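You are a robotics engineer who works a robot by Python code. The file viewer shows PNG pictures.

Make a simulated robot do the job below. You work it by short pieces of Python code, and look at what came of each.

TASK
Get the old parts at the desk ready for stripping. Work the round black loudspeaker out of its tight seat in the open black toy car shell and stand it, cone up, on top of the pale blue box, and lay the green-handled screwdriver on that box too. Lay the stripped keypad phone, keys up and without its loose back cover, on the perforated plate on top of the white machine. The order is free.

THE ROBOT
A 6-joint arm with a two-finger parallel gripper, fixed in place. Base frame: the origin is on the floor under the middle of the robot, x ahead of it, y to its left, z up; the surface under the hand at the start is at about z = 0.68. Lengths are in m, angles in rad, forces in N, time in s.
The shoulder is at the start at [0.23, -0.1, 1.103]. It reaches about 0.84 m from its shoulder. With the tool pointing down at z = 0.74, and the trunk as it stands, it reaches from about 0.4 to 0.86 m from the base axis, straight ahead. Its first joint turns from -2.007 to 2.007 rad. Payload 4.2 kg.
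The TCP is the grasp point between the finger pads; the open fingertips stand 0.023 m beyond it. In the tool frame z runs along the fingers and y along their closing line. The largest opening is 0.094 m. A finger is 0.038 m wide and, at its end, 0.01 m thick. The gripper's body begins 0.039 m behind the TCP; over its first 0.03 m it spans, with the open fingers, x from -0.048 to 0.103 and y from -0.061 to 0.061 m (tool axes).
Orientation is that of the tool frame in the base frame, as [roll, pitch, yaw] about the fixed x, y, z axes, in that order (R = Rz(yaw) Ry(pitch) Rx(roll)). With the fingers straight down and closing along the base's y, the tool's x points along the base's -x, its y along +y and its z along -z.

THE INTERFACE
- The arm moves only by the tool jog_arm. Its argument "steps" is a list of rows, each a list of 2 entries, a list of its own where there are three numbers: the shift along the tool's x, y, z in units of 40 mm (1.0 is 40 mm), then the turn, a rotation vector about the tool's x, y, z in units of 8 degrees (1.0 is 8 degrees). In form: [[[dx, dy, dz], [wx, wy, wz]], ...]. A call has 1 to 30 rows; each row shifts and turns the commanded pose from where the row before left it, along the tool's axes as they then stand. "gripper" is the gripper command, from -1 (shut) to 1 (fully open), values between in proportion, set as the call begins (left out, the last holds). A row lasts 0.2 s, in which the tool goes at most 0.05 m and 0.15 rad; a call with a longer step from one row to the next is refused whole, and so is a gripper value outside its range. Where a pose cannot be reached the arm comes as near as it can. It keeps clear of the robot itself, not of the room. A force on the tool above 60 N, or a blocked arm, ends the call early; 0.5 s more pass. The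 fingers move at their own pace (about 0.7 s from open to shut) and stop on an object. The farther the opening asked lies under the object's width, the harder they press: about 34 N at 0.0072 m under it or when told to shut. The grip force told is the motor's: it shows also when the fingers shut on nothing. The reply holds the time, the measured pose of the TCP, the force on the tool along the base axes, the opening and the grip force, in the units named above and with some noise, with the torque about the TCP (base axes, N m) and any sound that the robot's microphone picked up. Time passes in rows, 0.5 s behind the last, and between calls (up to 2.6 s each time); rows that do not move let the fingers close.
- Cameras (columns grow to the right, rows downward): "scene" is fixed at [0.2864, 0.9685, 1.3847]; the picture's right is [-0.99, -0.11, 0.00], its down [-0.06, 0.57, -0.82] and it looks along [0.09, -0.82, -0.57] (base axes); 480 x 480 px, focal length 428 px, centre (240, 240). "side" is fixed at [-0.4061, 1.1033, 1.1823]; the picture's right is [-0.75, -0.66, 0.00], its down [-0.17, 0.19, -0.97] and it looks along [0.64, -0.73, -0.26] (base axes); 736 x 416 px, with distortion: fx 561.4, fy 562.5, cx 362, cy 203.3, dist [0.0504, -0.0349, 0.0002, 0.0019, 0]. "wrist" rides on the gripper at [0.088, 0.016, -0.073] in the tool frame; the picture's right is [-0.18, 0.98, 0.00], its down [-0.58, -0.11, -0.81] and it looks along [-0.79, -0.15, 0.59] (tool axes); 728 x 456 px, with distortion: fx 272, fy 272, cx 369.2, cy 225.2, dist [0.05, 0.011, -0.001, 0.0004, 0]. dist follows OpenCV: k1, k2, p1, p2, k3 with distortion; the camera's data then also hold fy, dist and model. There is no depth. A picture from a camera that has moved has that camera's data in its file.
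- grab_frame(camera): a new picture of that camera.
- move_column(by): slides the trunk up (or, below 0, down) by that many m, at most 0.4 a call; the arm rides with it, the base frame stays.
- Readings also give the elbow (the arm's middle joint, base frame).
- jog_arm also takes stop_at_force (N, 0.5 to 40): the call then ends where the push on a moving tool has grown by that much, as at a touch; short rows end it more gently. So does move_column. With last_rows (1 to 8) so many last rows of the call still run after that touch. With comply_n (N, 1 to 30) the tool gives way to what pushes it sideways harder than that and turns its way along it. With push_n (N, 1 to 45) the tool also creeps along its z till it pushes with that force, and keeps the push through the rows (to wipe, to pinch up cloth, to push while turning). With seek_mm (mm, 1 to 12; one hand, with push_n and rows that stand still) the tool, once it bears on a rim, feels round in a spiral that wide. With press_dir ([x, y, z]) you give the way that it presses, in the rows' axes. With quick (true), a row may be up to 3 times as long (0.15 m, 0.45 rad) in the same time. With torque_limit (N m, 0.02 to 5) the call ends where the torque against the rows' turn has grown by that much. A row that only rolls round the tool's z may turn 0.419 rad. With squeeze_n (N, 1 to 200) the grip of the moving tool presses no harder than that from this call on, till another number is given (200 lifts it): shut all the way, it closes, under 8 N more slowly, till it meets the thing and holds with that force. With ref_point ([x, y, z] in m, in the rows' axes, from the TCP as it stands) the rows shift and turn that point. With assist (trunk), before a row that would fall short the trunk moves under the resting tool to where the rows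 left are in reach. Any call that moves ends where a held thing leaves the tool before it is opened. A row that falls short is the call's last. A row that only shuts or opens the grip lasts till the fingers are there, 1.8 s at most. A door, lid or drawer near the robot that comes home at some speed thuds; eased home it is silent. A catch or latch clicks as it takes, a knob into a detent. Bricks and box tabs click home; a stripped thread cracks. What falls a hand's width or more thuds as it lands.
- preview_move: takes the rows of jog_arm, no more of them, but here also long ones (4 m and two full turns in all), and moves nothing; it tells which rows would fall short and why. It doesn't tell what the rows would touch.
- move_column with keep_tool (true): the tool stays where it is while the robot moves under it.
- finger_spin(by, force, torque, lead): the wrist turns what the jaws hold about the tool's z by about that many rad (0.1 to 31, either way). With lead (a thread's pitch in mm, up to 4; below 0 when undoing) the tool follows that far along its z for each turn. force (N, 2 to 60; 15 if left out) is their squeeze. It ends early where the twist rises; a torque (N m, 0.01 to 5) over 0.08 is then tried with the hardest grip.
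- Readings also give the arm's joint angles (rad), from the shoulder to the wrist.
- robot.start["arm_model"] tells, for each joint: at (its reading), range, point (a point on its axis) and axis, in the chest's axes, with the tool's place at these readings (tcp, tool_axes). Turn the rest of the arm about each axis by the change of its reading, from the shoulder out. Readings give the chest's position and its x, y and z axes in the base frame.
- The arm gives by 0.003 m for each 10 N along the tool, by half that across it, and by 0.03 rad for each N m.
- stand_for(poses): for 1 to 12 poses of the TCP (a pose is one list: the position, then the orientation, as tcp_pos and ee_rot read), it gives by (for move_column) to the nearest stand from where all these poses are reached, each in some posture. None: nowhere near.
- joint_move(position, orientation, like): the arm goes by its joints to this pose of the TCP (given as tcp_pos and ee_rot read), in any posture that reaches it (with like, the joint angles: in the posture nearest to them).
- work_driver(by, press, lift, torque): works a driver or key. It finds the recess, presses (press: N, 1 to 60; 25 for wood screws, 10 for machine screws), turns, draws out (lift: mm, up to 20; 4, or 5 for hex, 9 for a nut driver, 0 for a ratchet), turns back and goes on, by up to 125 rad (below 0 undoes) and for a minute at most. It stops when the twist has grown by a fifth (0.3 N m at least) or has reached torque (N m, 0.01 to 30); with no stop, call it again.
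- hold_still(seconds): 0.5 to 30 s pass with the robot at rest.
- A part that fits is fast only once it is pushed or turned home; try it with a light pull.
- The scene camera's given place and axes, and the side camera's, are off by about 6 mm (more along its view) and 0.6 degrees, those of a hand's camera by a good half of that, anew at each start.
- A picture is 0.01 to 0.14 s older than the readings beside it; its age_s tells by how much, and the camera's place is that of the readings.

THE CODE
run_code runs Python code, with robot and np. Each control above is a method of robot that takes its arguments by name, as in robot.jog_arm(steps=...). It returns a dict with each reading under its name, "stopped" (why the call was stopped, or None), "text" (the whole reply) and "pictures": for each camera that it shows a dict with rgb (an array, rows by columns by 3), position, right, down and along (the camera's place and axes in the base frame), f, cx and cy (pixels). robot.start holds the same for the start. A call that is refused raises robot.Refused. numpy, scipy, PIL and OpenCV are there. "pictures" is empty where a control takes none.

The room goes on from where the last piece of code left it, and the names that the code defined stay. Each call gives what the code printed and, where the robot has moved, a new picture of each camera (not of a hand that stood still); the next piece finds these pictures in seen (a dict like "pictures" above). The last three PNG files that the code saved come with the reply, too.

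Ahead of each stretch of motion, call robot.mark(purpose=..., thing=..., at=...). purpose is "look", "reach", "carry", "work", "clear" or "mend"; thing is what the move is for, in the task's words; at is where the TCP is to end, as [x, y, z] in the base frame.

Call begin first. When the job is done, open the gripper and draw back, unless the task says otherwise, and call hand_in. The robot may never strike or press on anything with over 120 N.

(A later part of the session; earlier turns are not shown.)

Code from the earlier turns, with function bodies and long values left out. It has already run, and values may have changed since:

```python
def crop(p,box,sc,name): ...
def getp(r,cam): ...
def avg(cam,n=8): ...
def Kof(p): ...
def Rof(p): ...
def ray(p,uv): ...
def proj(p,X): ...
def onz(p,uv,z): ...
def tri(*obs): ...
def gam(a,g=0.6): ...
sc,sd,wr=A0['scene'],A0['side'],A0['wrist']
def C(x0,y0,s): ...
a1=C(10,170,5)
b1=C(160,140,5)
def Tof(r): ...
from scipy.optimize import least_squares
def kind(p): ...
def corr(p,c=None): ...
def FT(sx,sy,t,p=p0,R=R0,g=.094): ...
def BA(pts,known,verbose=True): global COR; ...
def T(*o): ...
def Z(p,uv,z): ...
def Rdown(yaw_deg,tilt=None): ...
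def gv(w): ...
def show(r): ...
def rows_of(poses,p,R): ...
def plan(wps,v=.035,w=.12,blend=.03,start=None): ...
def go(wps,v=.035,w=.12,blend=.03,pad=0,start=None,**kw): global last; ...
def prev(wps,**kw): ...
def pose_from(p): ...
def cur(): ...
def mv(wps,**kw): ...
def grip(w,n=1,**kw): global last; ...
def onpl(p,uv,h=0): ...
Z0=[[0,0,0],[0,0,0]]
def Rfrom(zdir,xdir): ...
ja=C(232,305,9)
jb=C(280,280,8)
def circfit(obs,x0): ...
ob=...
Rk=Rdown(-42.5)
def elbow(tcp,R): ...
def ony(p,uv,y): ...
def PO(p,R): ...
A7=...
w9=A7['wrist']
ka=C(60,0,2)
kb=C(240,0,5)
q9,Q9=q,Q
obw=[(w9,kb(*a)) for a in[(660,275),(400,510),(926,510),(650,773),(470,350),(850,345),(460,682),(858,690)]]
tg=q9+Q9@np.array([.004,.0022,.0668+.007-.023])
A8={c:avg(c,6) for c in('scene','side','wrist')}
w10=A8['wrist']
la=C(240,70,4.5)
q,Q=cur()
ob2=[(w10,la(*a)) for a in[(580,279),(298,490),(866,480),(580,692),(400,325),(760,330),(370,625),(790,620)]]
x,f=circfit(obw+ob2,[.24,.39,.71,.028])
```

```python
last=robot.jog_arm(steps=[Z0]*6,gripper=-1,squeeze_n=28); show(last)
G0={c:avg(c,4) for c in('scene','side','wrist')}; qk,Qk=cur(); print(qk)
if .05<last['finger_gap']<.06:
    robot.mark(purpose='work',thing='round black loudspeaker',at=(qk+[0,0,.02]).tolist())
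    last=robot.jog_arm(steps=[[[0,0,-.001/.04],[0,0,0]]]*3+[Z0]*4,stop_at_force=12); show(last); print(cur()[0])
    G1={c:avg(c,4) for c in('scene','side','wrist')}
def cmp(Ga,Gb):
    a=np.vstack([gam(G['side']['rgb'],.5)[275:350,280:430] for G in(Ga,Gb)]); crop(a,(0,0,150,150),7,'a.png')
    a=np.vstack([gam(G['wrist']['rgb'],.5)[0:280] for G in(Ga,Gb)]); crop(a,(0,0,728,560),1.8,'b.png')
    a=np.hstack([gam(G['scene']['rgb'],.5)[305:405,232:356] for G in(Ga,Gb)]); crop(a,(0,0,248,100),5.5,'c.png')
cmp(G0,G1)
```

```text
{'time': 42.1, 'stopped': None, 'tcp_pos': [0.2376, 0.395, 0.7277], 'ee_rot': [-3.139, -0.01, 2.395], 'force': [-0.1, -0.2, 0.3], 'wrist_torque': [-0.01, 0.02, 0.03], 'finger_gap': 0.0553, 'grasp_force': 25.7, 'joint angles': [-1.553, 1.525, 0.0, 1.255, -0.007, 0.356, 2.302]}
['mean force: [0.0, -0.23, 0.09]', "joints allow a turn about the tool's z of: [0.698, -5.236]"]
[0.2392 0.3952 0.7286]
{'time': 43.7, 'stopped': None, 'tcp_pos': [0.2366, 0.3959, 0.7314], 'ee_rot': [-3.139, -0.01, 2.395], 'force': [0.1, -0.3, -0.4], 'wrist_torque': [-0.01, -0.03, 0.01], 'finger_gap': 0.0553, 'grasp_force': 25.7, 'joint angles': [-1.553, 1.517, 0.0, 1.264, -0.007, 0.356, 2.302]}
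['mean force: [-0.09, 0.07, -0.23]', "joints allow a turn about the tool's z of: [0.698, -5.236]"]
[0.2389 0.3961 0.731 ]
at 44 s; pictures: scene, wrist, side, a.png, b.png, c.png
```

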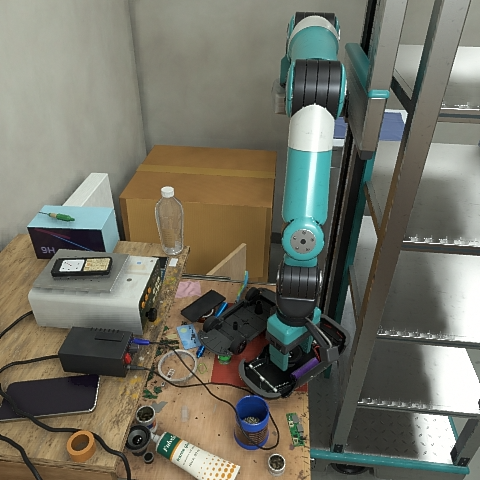

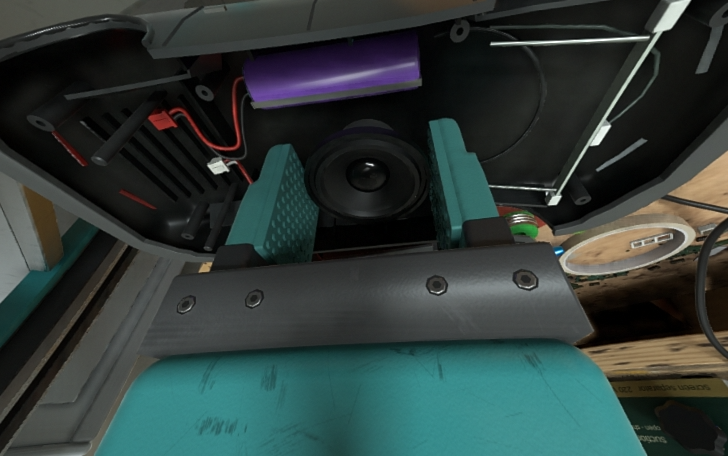

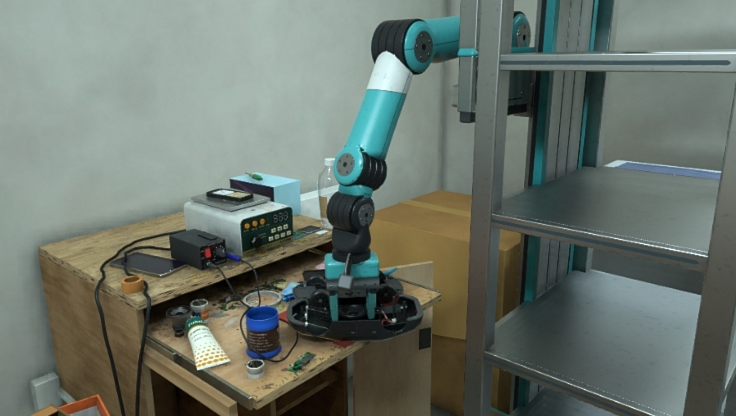

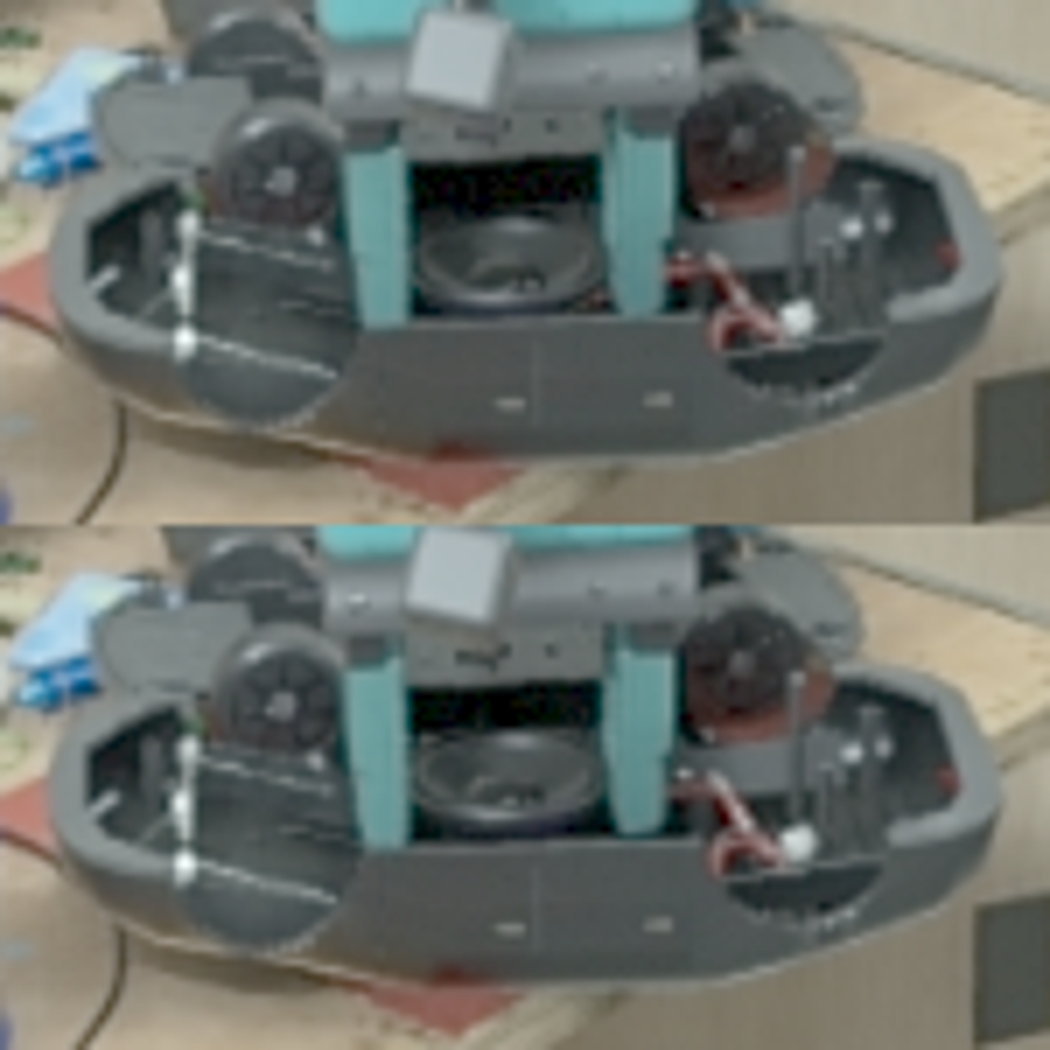

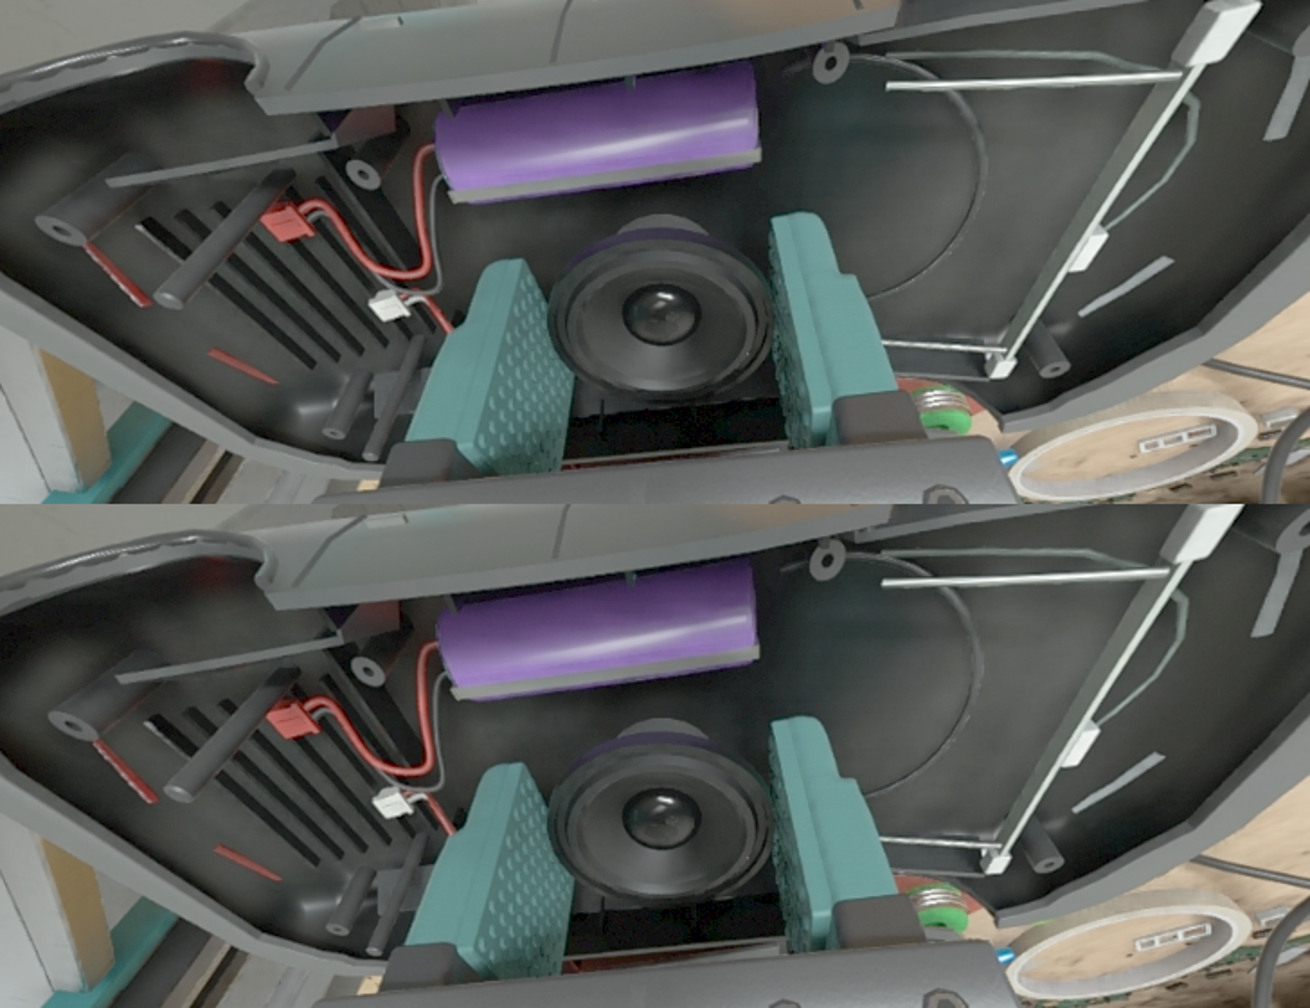

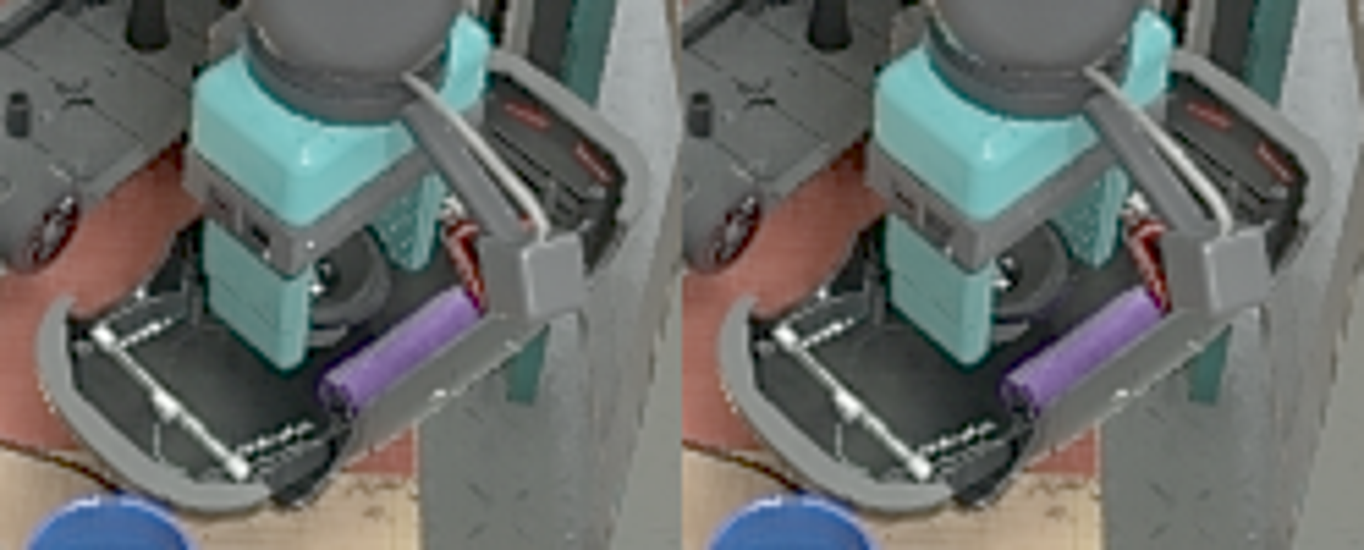

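```python
q,Q=cur()
mv([(q+Q[:,0]*.001+[0,0,.014],Q)],v=.003,stop_at_force=3,pad=2)
G2={c:avg(c,4) for c in('scene','side','wrist')}; cmp(G1,G2)
```

```text
{'time': 45.9, 'stopped': None, 'tcp_pos': [0.2361, 0.3968, 0.7449], 'ee_rot': [-3.139, -0.01, 2.395], 'force': [-0.2, 0.5, 0.5], 'wrist_torque': [-0.01, -0.04, -0.04], 'finger_gap': 0.0553, 'grasp_force': 25.9, 'joint angles': [-1.555, 1.478, 0.0, 1.302, -0.007, 0.358, 2.304]}
['mean force: [-0.11, -0.1, -0.54]', "joints allow a turn about the tool's z of: [0.698, -5.236]"]
cam-based [0.2378 0.3971 0.7452] [ -0.0256   0.4463 -42.505 ]
at 46 s; pictures: scene, wrist, side, a.png, b.png, c.png
```

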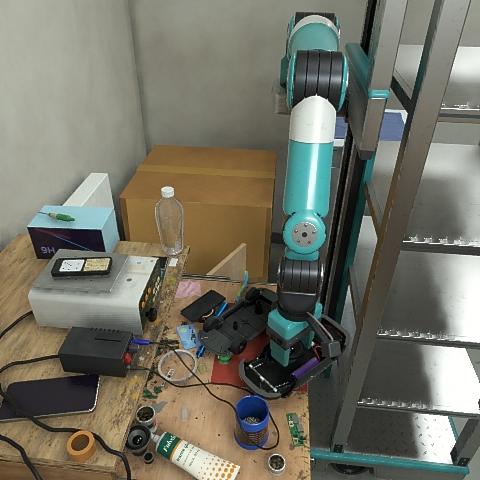

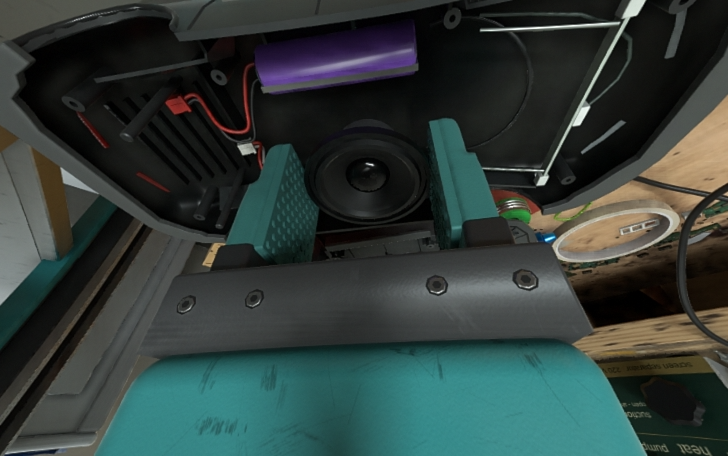

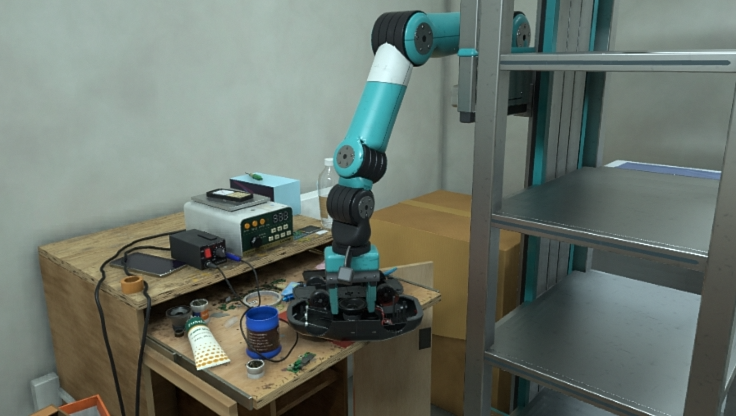

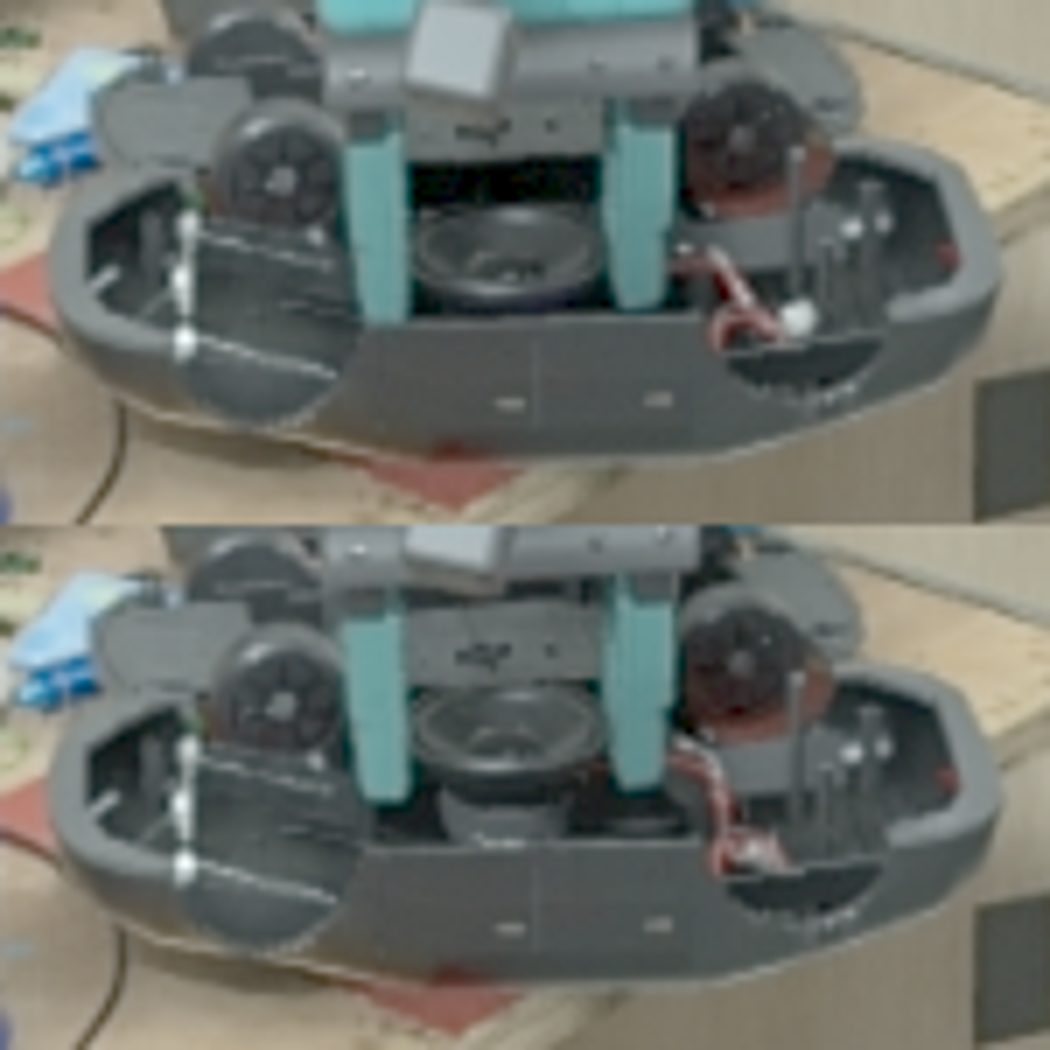

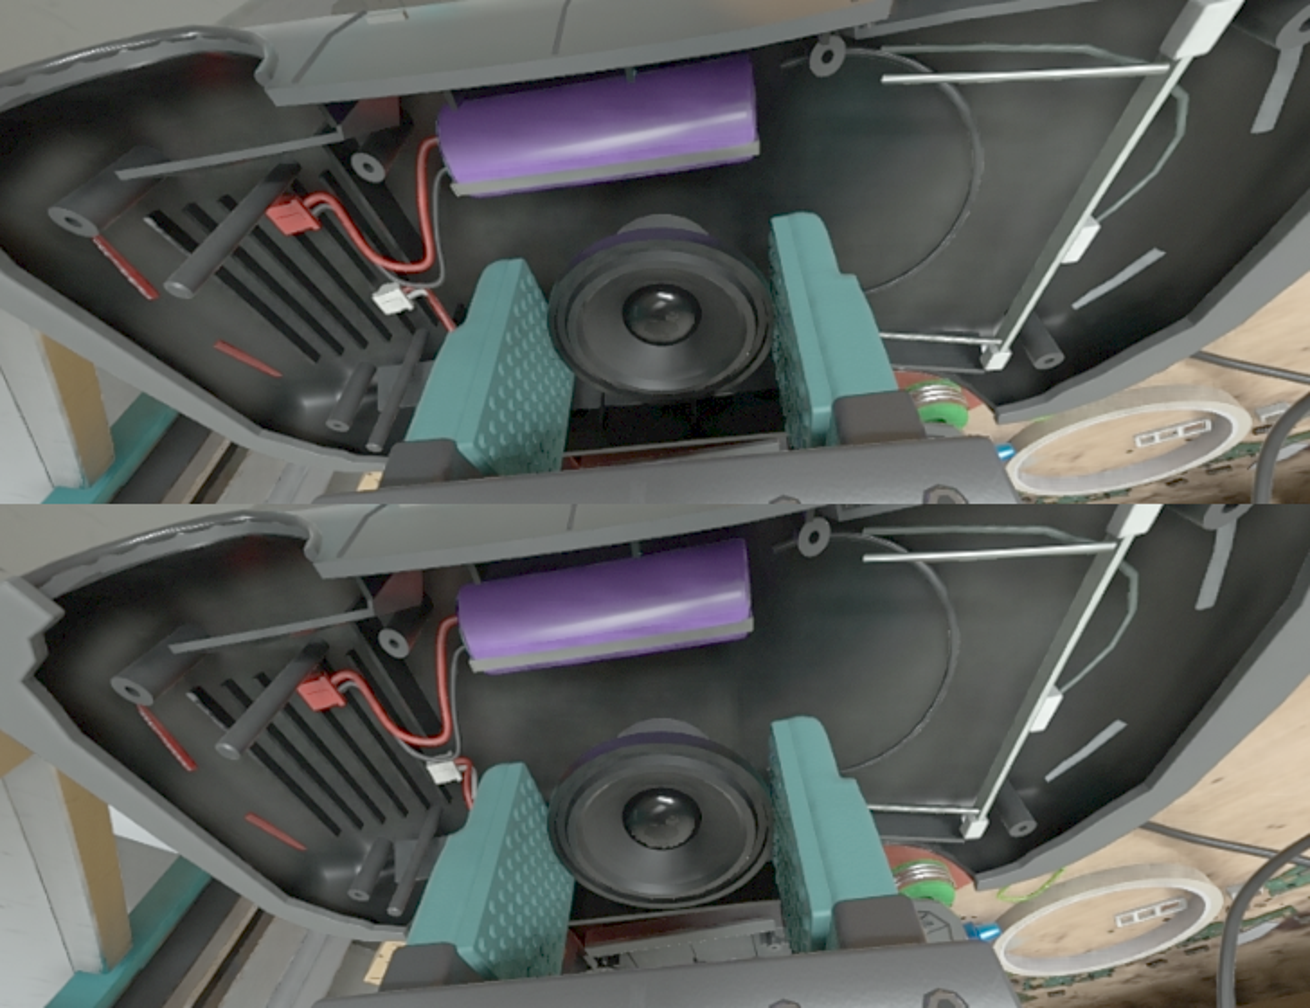

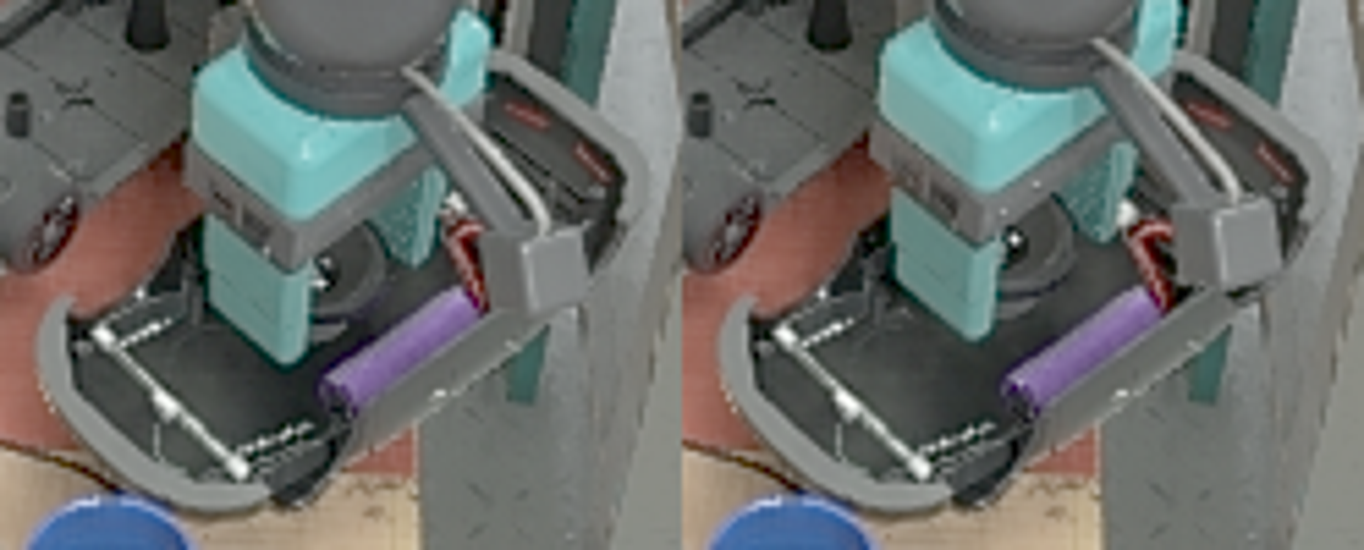

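```python
q,Q=cur()
robot.mark(purpose='carry',thing='round black loudspeaker',at=[0.712,0.156,0.90])
mv([(q+Q[:,0]*.004+[0,0,.085],Q)],v=.012)
G3={c:avg(c,4) for c in('scene','side','wrist')}
crop(gam(G3['side']['rgb'],.6),(280,210,430,350),7,'a.png')
crop(gam(G3['scene']['rgb'],.6),(232,265,362,405),7,'b.png')
crop(gam(G3['wrist']['rgb'],.6),(180,0,540,280),3,'c.png')
```

```text
{'time': 48.2, 'stopped': None, 'tcp_pos': [0.2338, 0.4003, 0.8307], 'ee_rot': [-3.136, -0.003, 2.395], 'force': [0.8, 0.3, -0.2], 'wrist_torque': [-0.01, -0.03, -0.02], 'finger_gap': 0.0553, 'grasp_force': 25.6, 'joint angles': [-1.562, 1.253, 0.0, 1.48, -0.005, 0.41, 2.311]}
["joints allow a turn about the tool's z of: [0.698, -5.236]"]
cam-based [0.2337 0.4002 0.8308] [ -0.3119   0.1183 -42.6117]
at 50 s; pictures: scene, wrist, side, a.png, b.png, c.png
```

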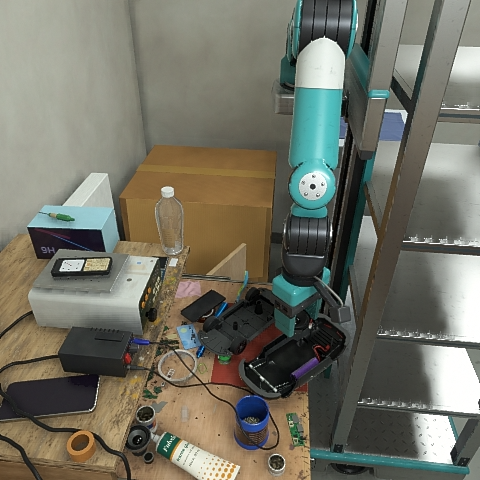

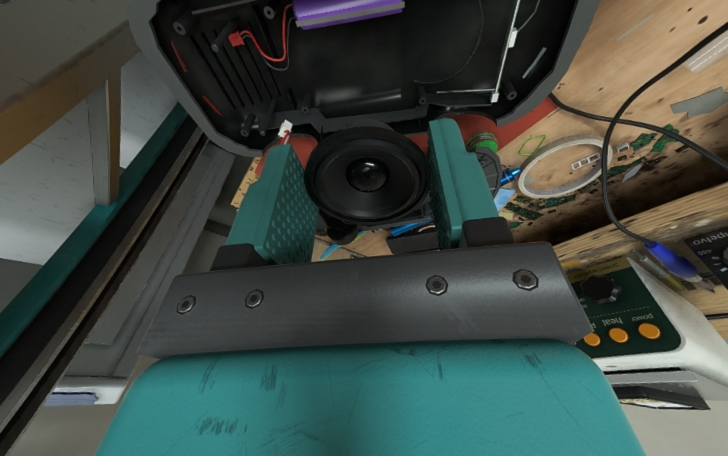

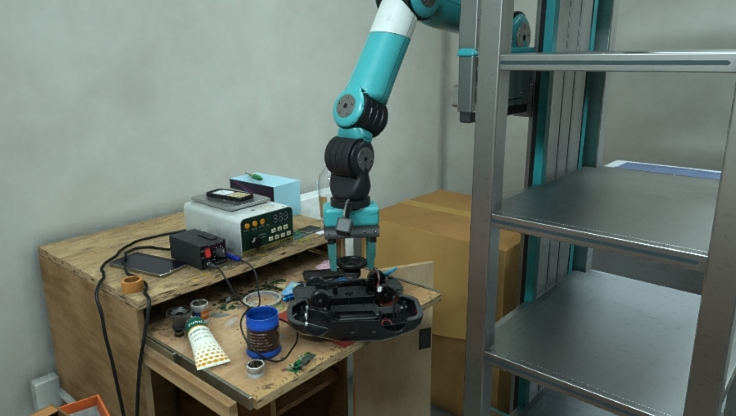

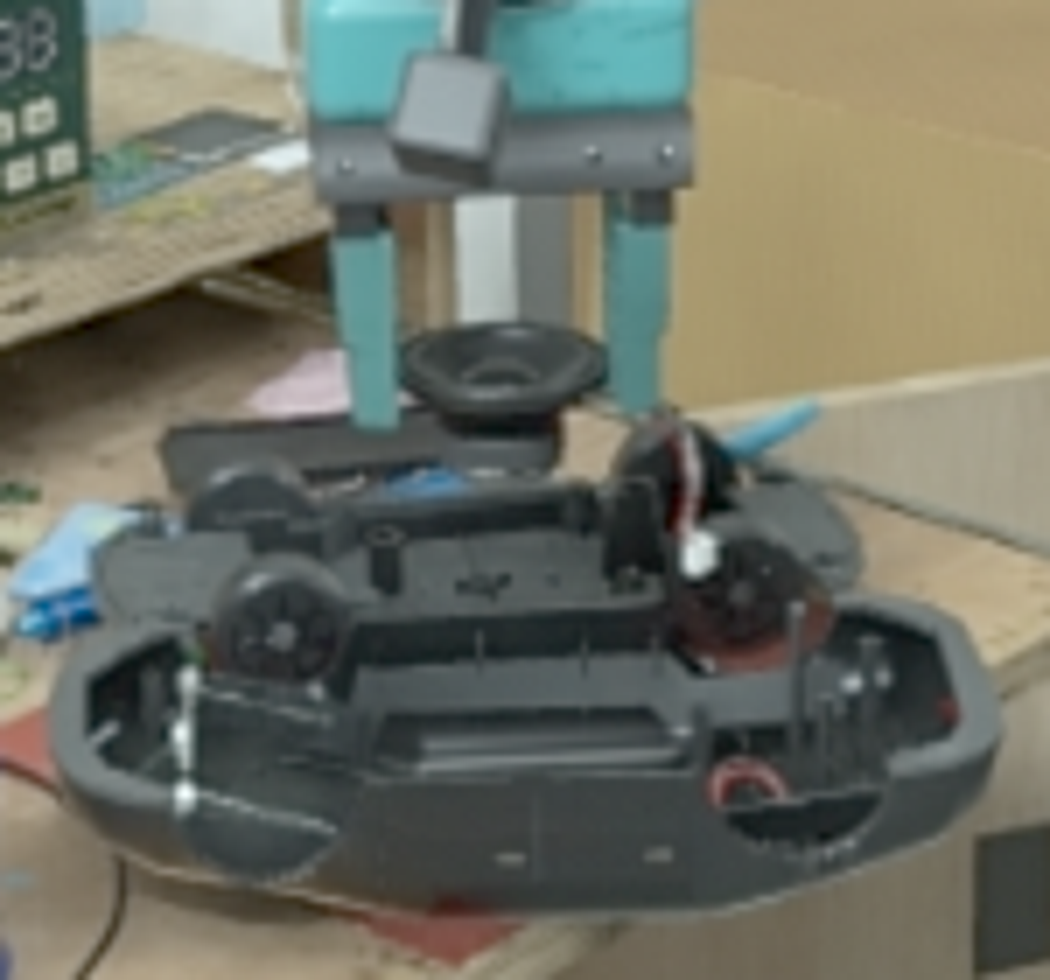

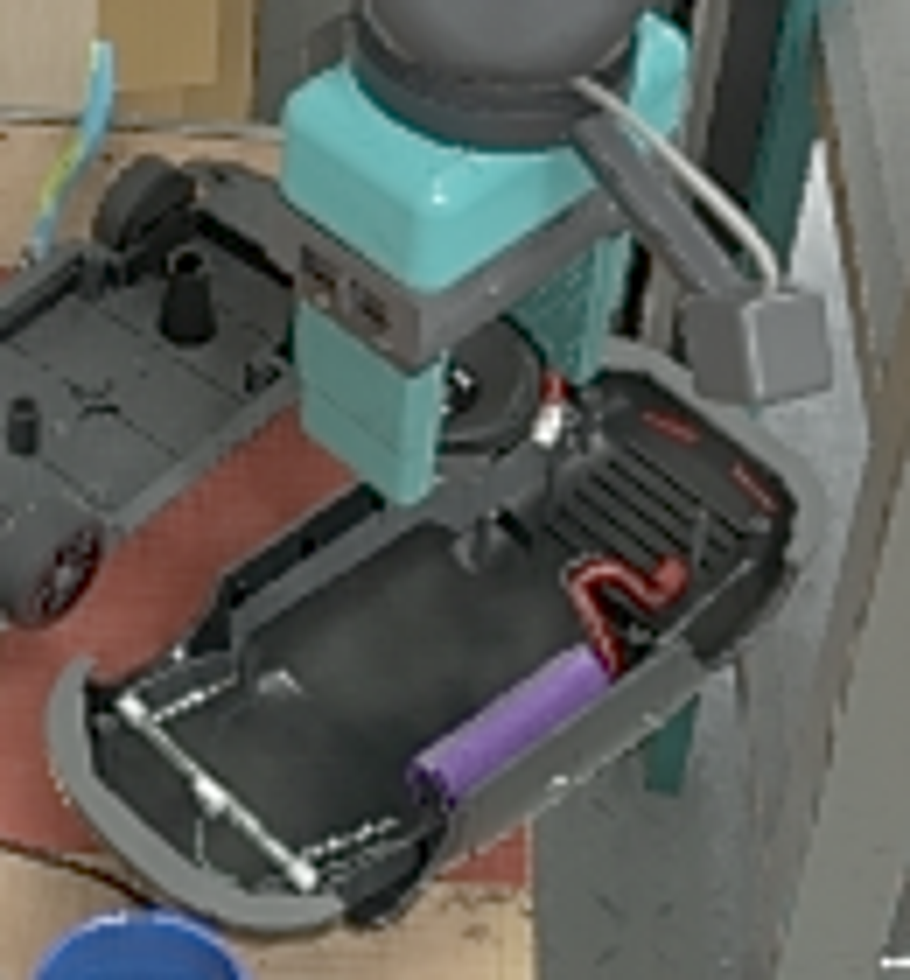

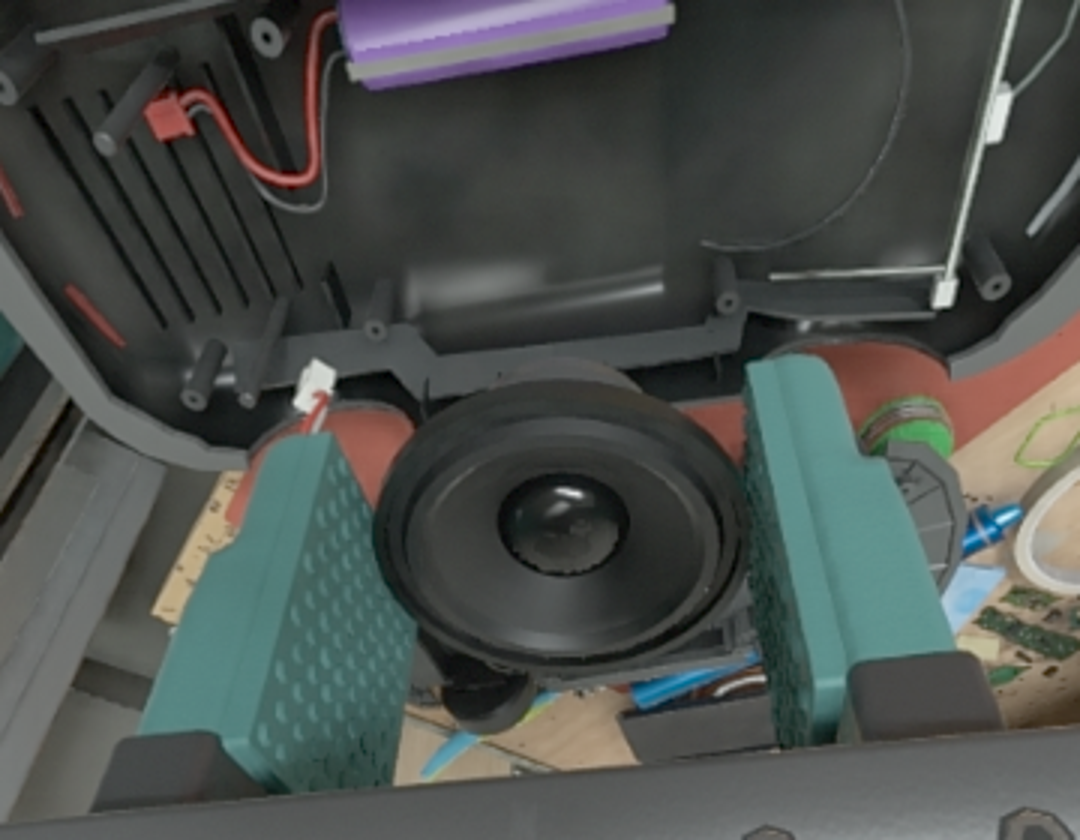

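```python
q,Q=cur()
ma=C(280,210,7); mb=C(232,265,7); mc=C(180,0,3)
X,e=T((G3['side'],ma(698,555)),(G3['scene'],mb(547,427)),(G3['wrist'],mc(315,383))); plug=Q.T@(X-q); print('plug',plug,e)
print('board',T((sc,a1(488,18)),(sd,b1(963,232))))
Rb=Rdown(80)
spk_goal=np.array([0.712,0.160,0.8515+0.046])
tcp_goal=spk_goal+Rb[:,0]*.004
drag=-Rb[:,1]*.022
print('goal',tcp_goal,'plug touches at',tcp_goal+drag+Rb@plug)
wps=[([0.32,0.385,0.90],Rdown(-30)),([0.46,0.33,0.995],Rdown(5)),([0.65,0.225,1.0],Rdown(58)),(tcp_goal+drag+[0,0,.075],Rb),(tcp_goal+drag+[0,0,.042],Rb)]
rows,out=plan(wps,v=.03,blend=.03,start=cur()); pv=robot.preview_move(steps=rows); print(len(rows),pv['text'])
if 'every row is in reach' in pv['text'] and plug[2]<.08:
    robot.mark(purpose='carry',thing='round black loudspeaker',at=tcp_goal.tolist())
    mv(wps,v=.03,blend=.03)
    G4={c:avg(c,4) for c in('scene','side','wrist')}
    crop(G4['scene'],(10,150,150,270),8,'a.png'); crop(G4['side'],(210,120,330,220),9,'b.png')
```

```text
plug [-0.0054 -0.0529  0.0734] [0.0007917273988789011, 0.000305829539149445, 0.001019972109138712]
board (array([ 0.8699, -0.2975,  0.7296]), [0.001123666005586116, 0.0011236660055861205])
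goal [0.7113 0.1561 0.8975] plug touches at [0.786  0.1484 0.8241]
24 every row is in reach
{'time': 54.9, 'stopped': None, 'tcp_pos': [0.7322, 0.1522, 0.9403], 'ee_rot': [-3.141, 0.004, -1.743], 'force': [-1.2, -0.6, 0.0], 'wrist_torque': [0.0, -0.01, 0.01], 'finger_gap': 0.0553, 'grasp_force': 25.8, 'joint angles': [-0.464, 1.108, 0.0, 1.312, -0.002, 0.716, -0.934]}
["joints allow a turn about the tool's z of: [3.84, -1.92]"]
cam-based [0.7325 0.1529 0.9401] [-0.0161 -0.2377 80.3265]
at 56 s; pictures: scene, wrist, side, a.png, b.png
```

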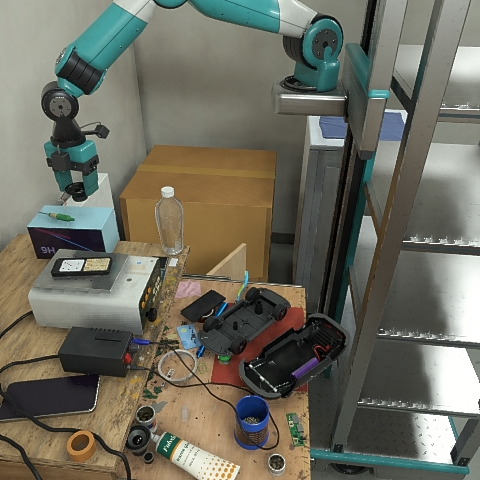

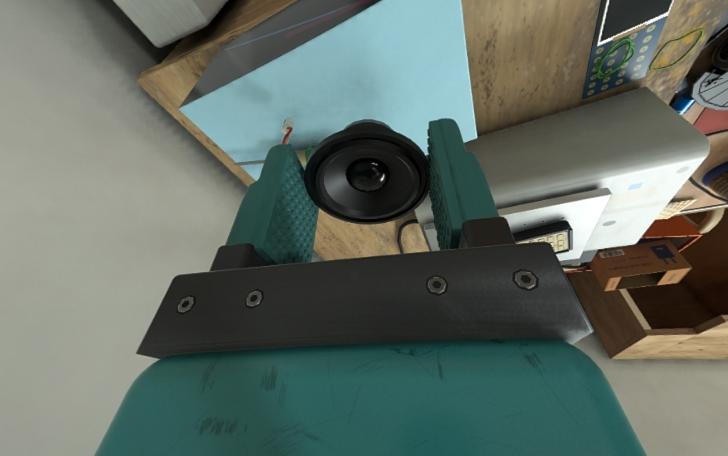

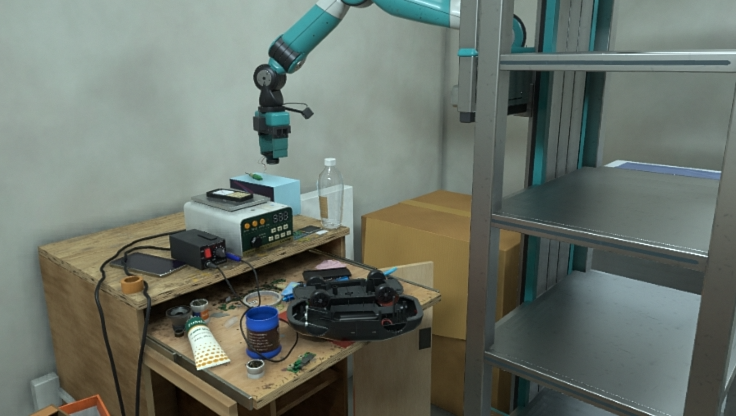

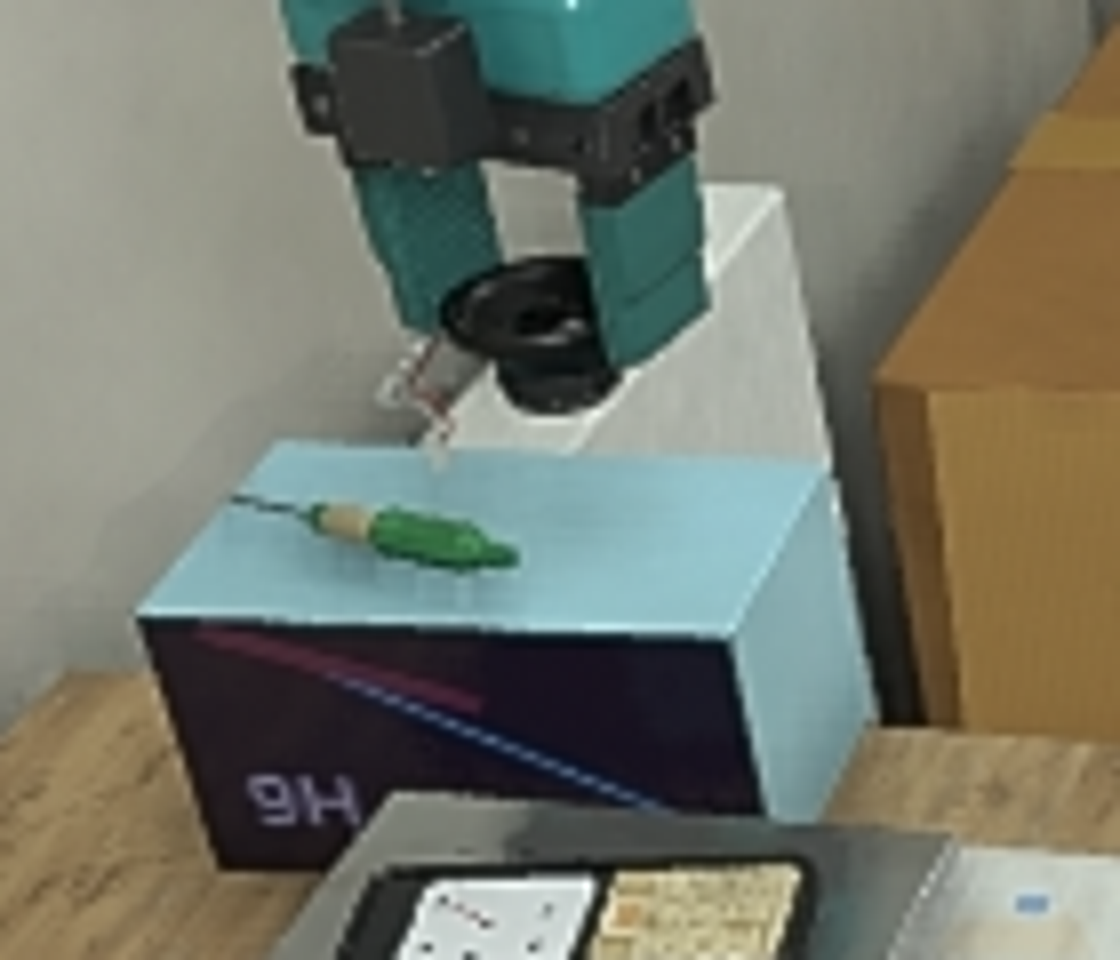

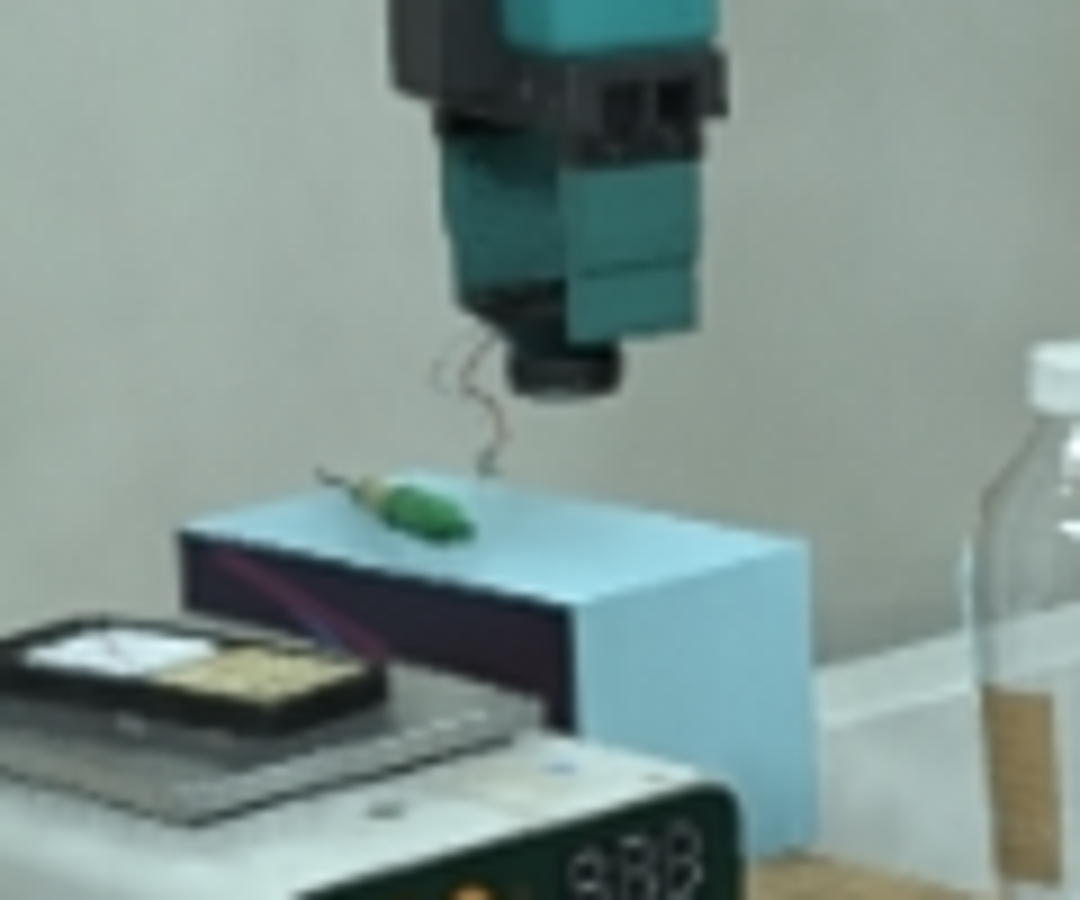

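```python
q,Q=cur()
mv([(q+[0,0,-.011],Rb),(tcp_goal+[0,0,.006],Rb),(tcp_goal+[0,0,-.007],Rb)],v=.0035,blend=.003,stop_at_force=2.5)
G5={c:avg(c,4) for c in('scene','side','wrist')}
crop(G5['scene'],(10,150,150,270),8,'a.png'); crop(G5['side'],(210,120,330,220),9,'b.png')
```

```text
{'time': 60.9, 'stopped': "stopped in row 18: the force on the tool changed by as much as was asked; the commanded pose now lies on the row's line, as far along as the tool got", 'tcp_pos': [0.7105, 0.1552, 0.8949], 'ee_rot': [-3.14, 0.004, -1.752], 'force': [-0.5, -0.3, 0.0], 'wrist_torque': [0.02, 0.01, 0.02], 'finger_gap': 0.0553, 'grasp_force': 25.5, 'joint angles': [-0.487, 1.173, 0.0, 1.36, -0.002, 0.607, -0.901]}
["joints allow a turn about the tool's z of: [3.84, -2.094]", "stopped in row 18: the force on the tool changed by as much as was asked; the commanded pose now lies on the row's line, as far along as the tool got"]
cam-based [0.7119 0.1572 0.8959] [ 0.0069 -0.1017 79.7173]
at 62 s; pictures: scene, wrist, side, a.png, b.png
```

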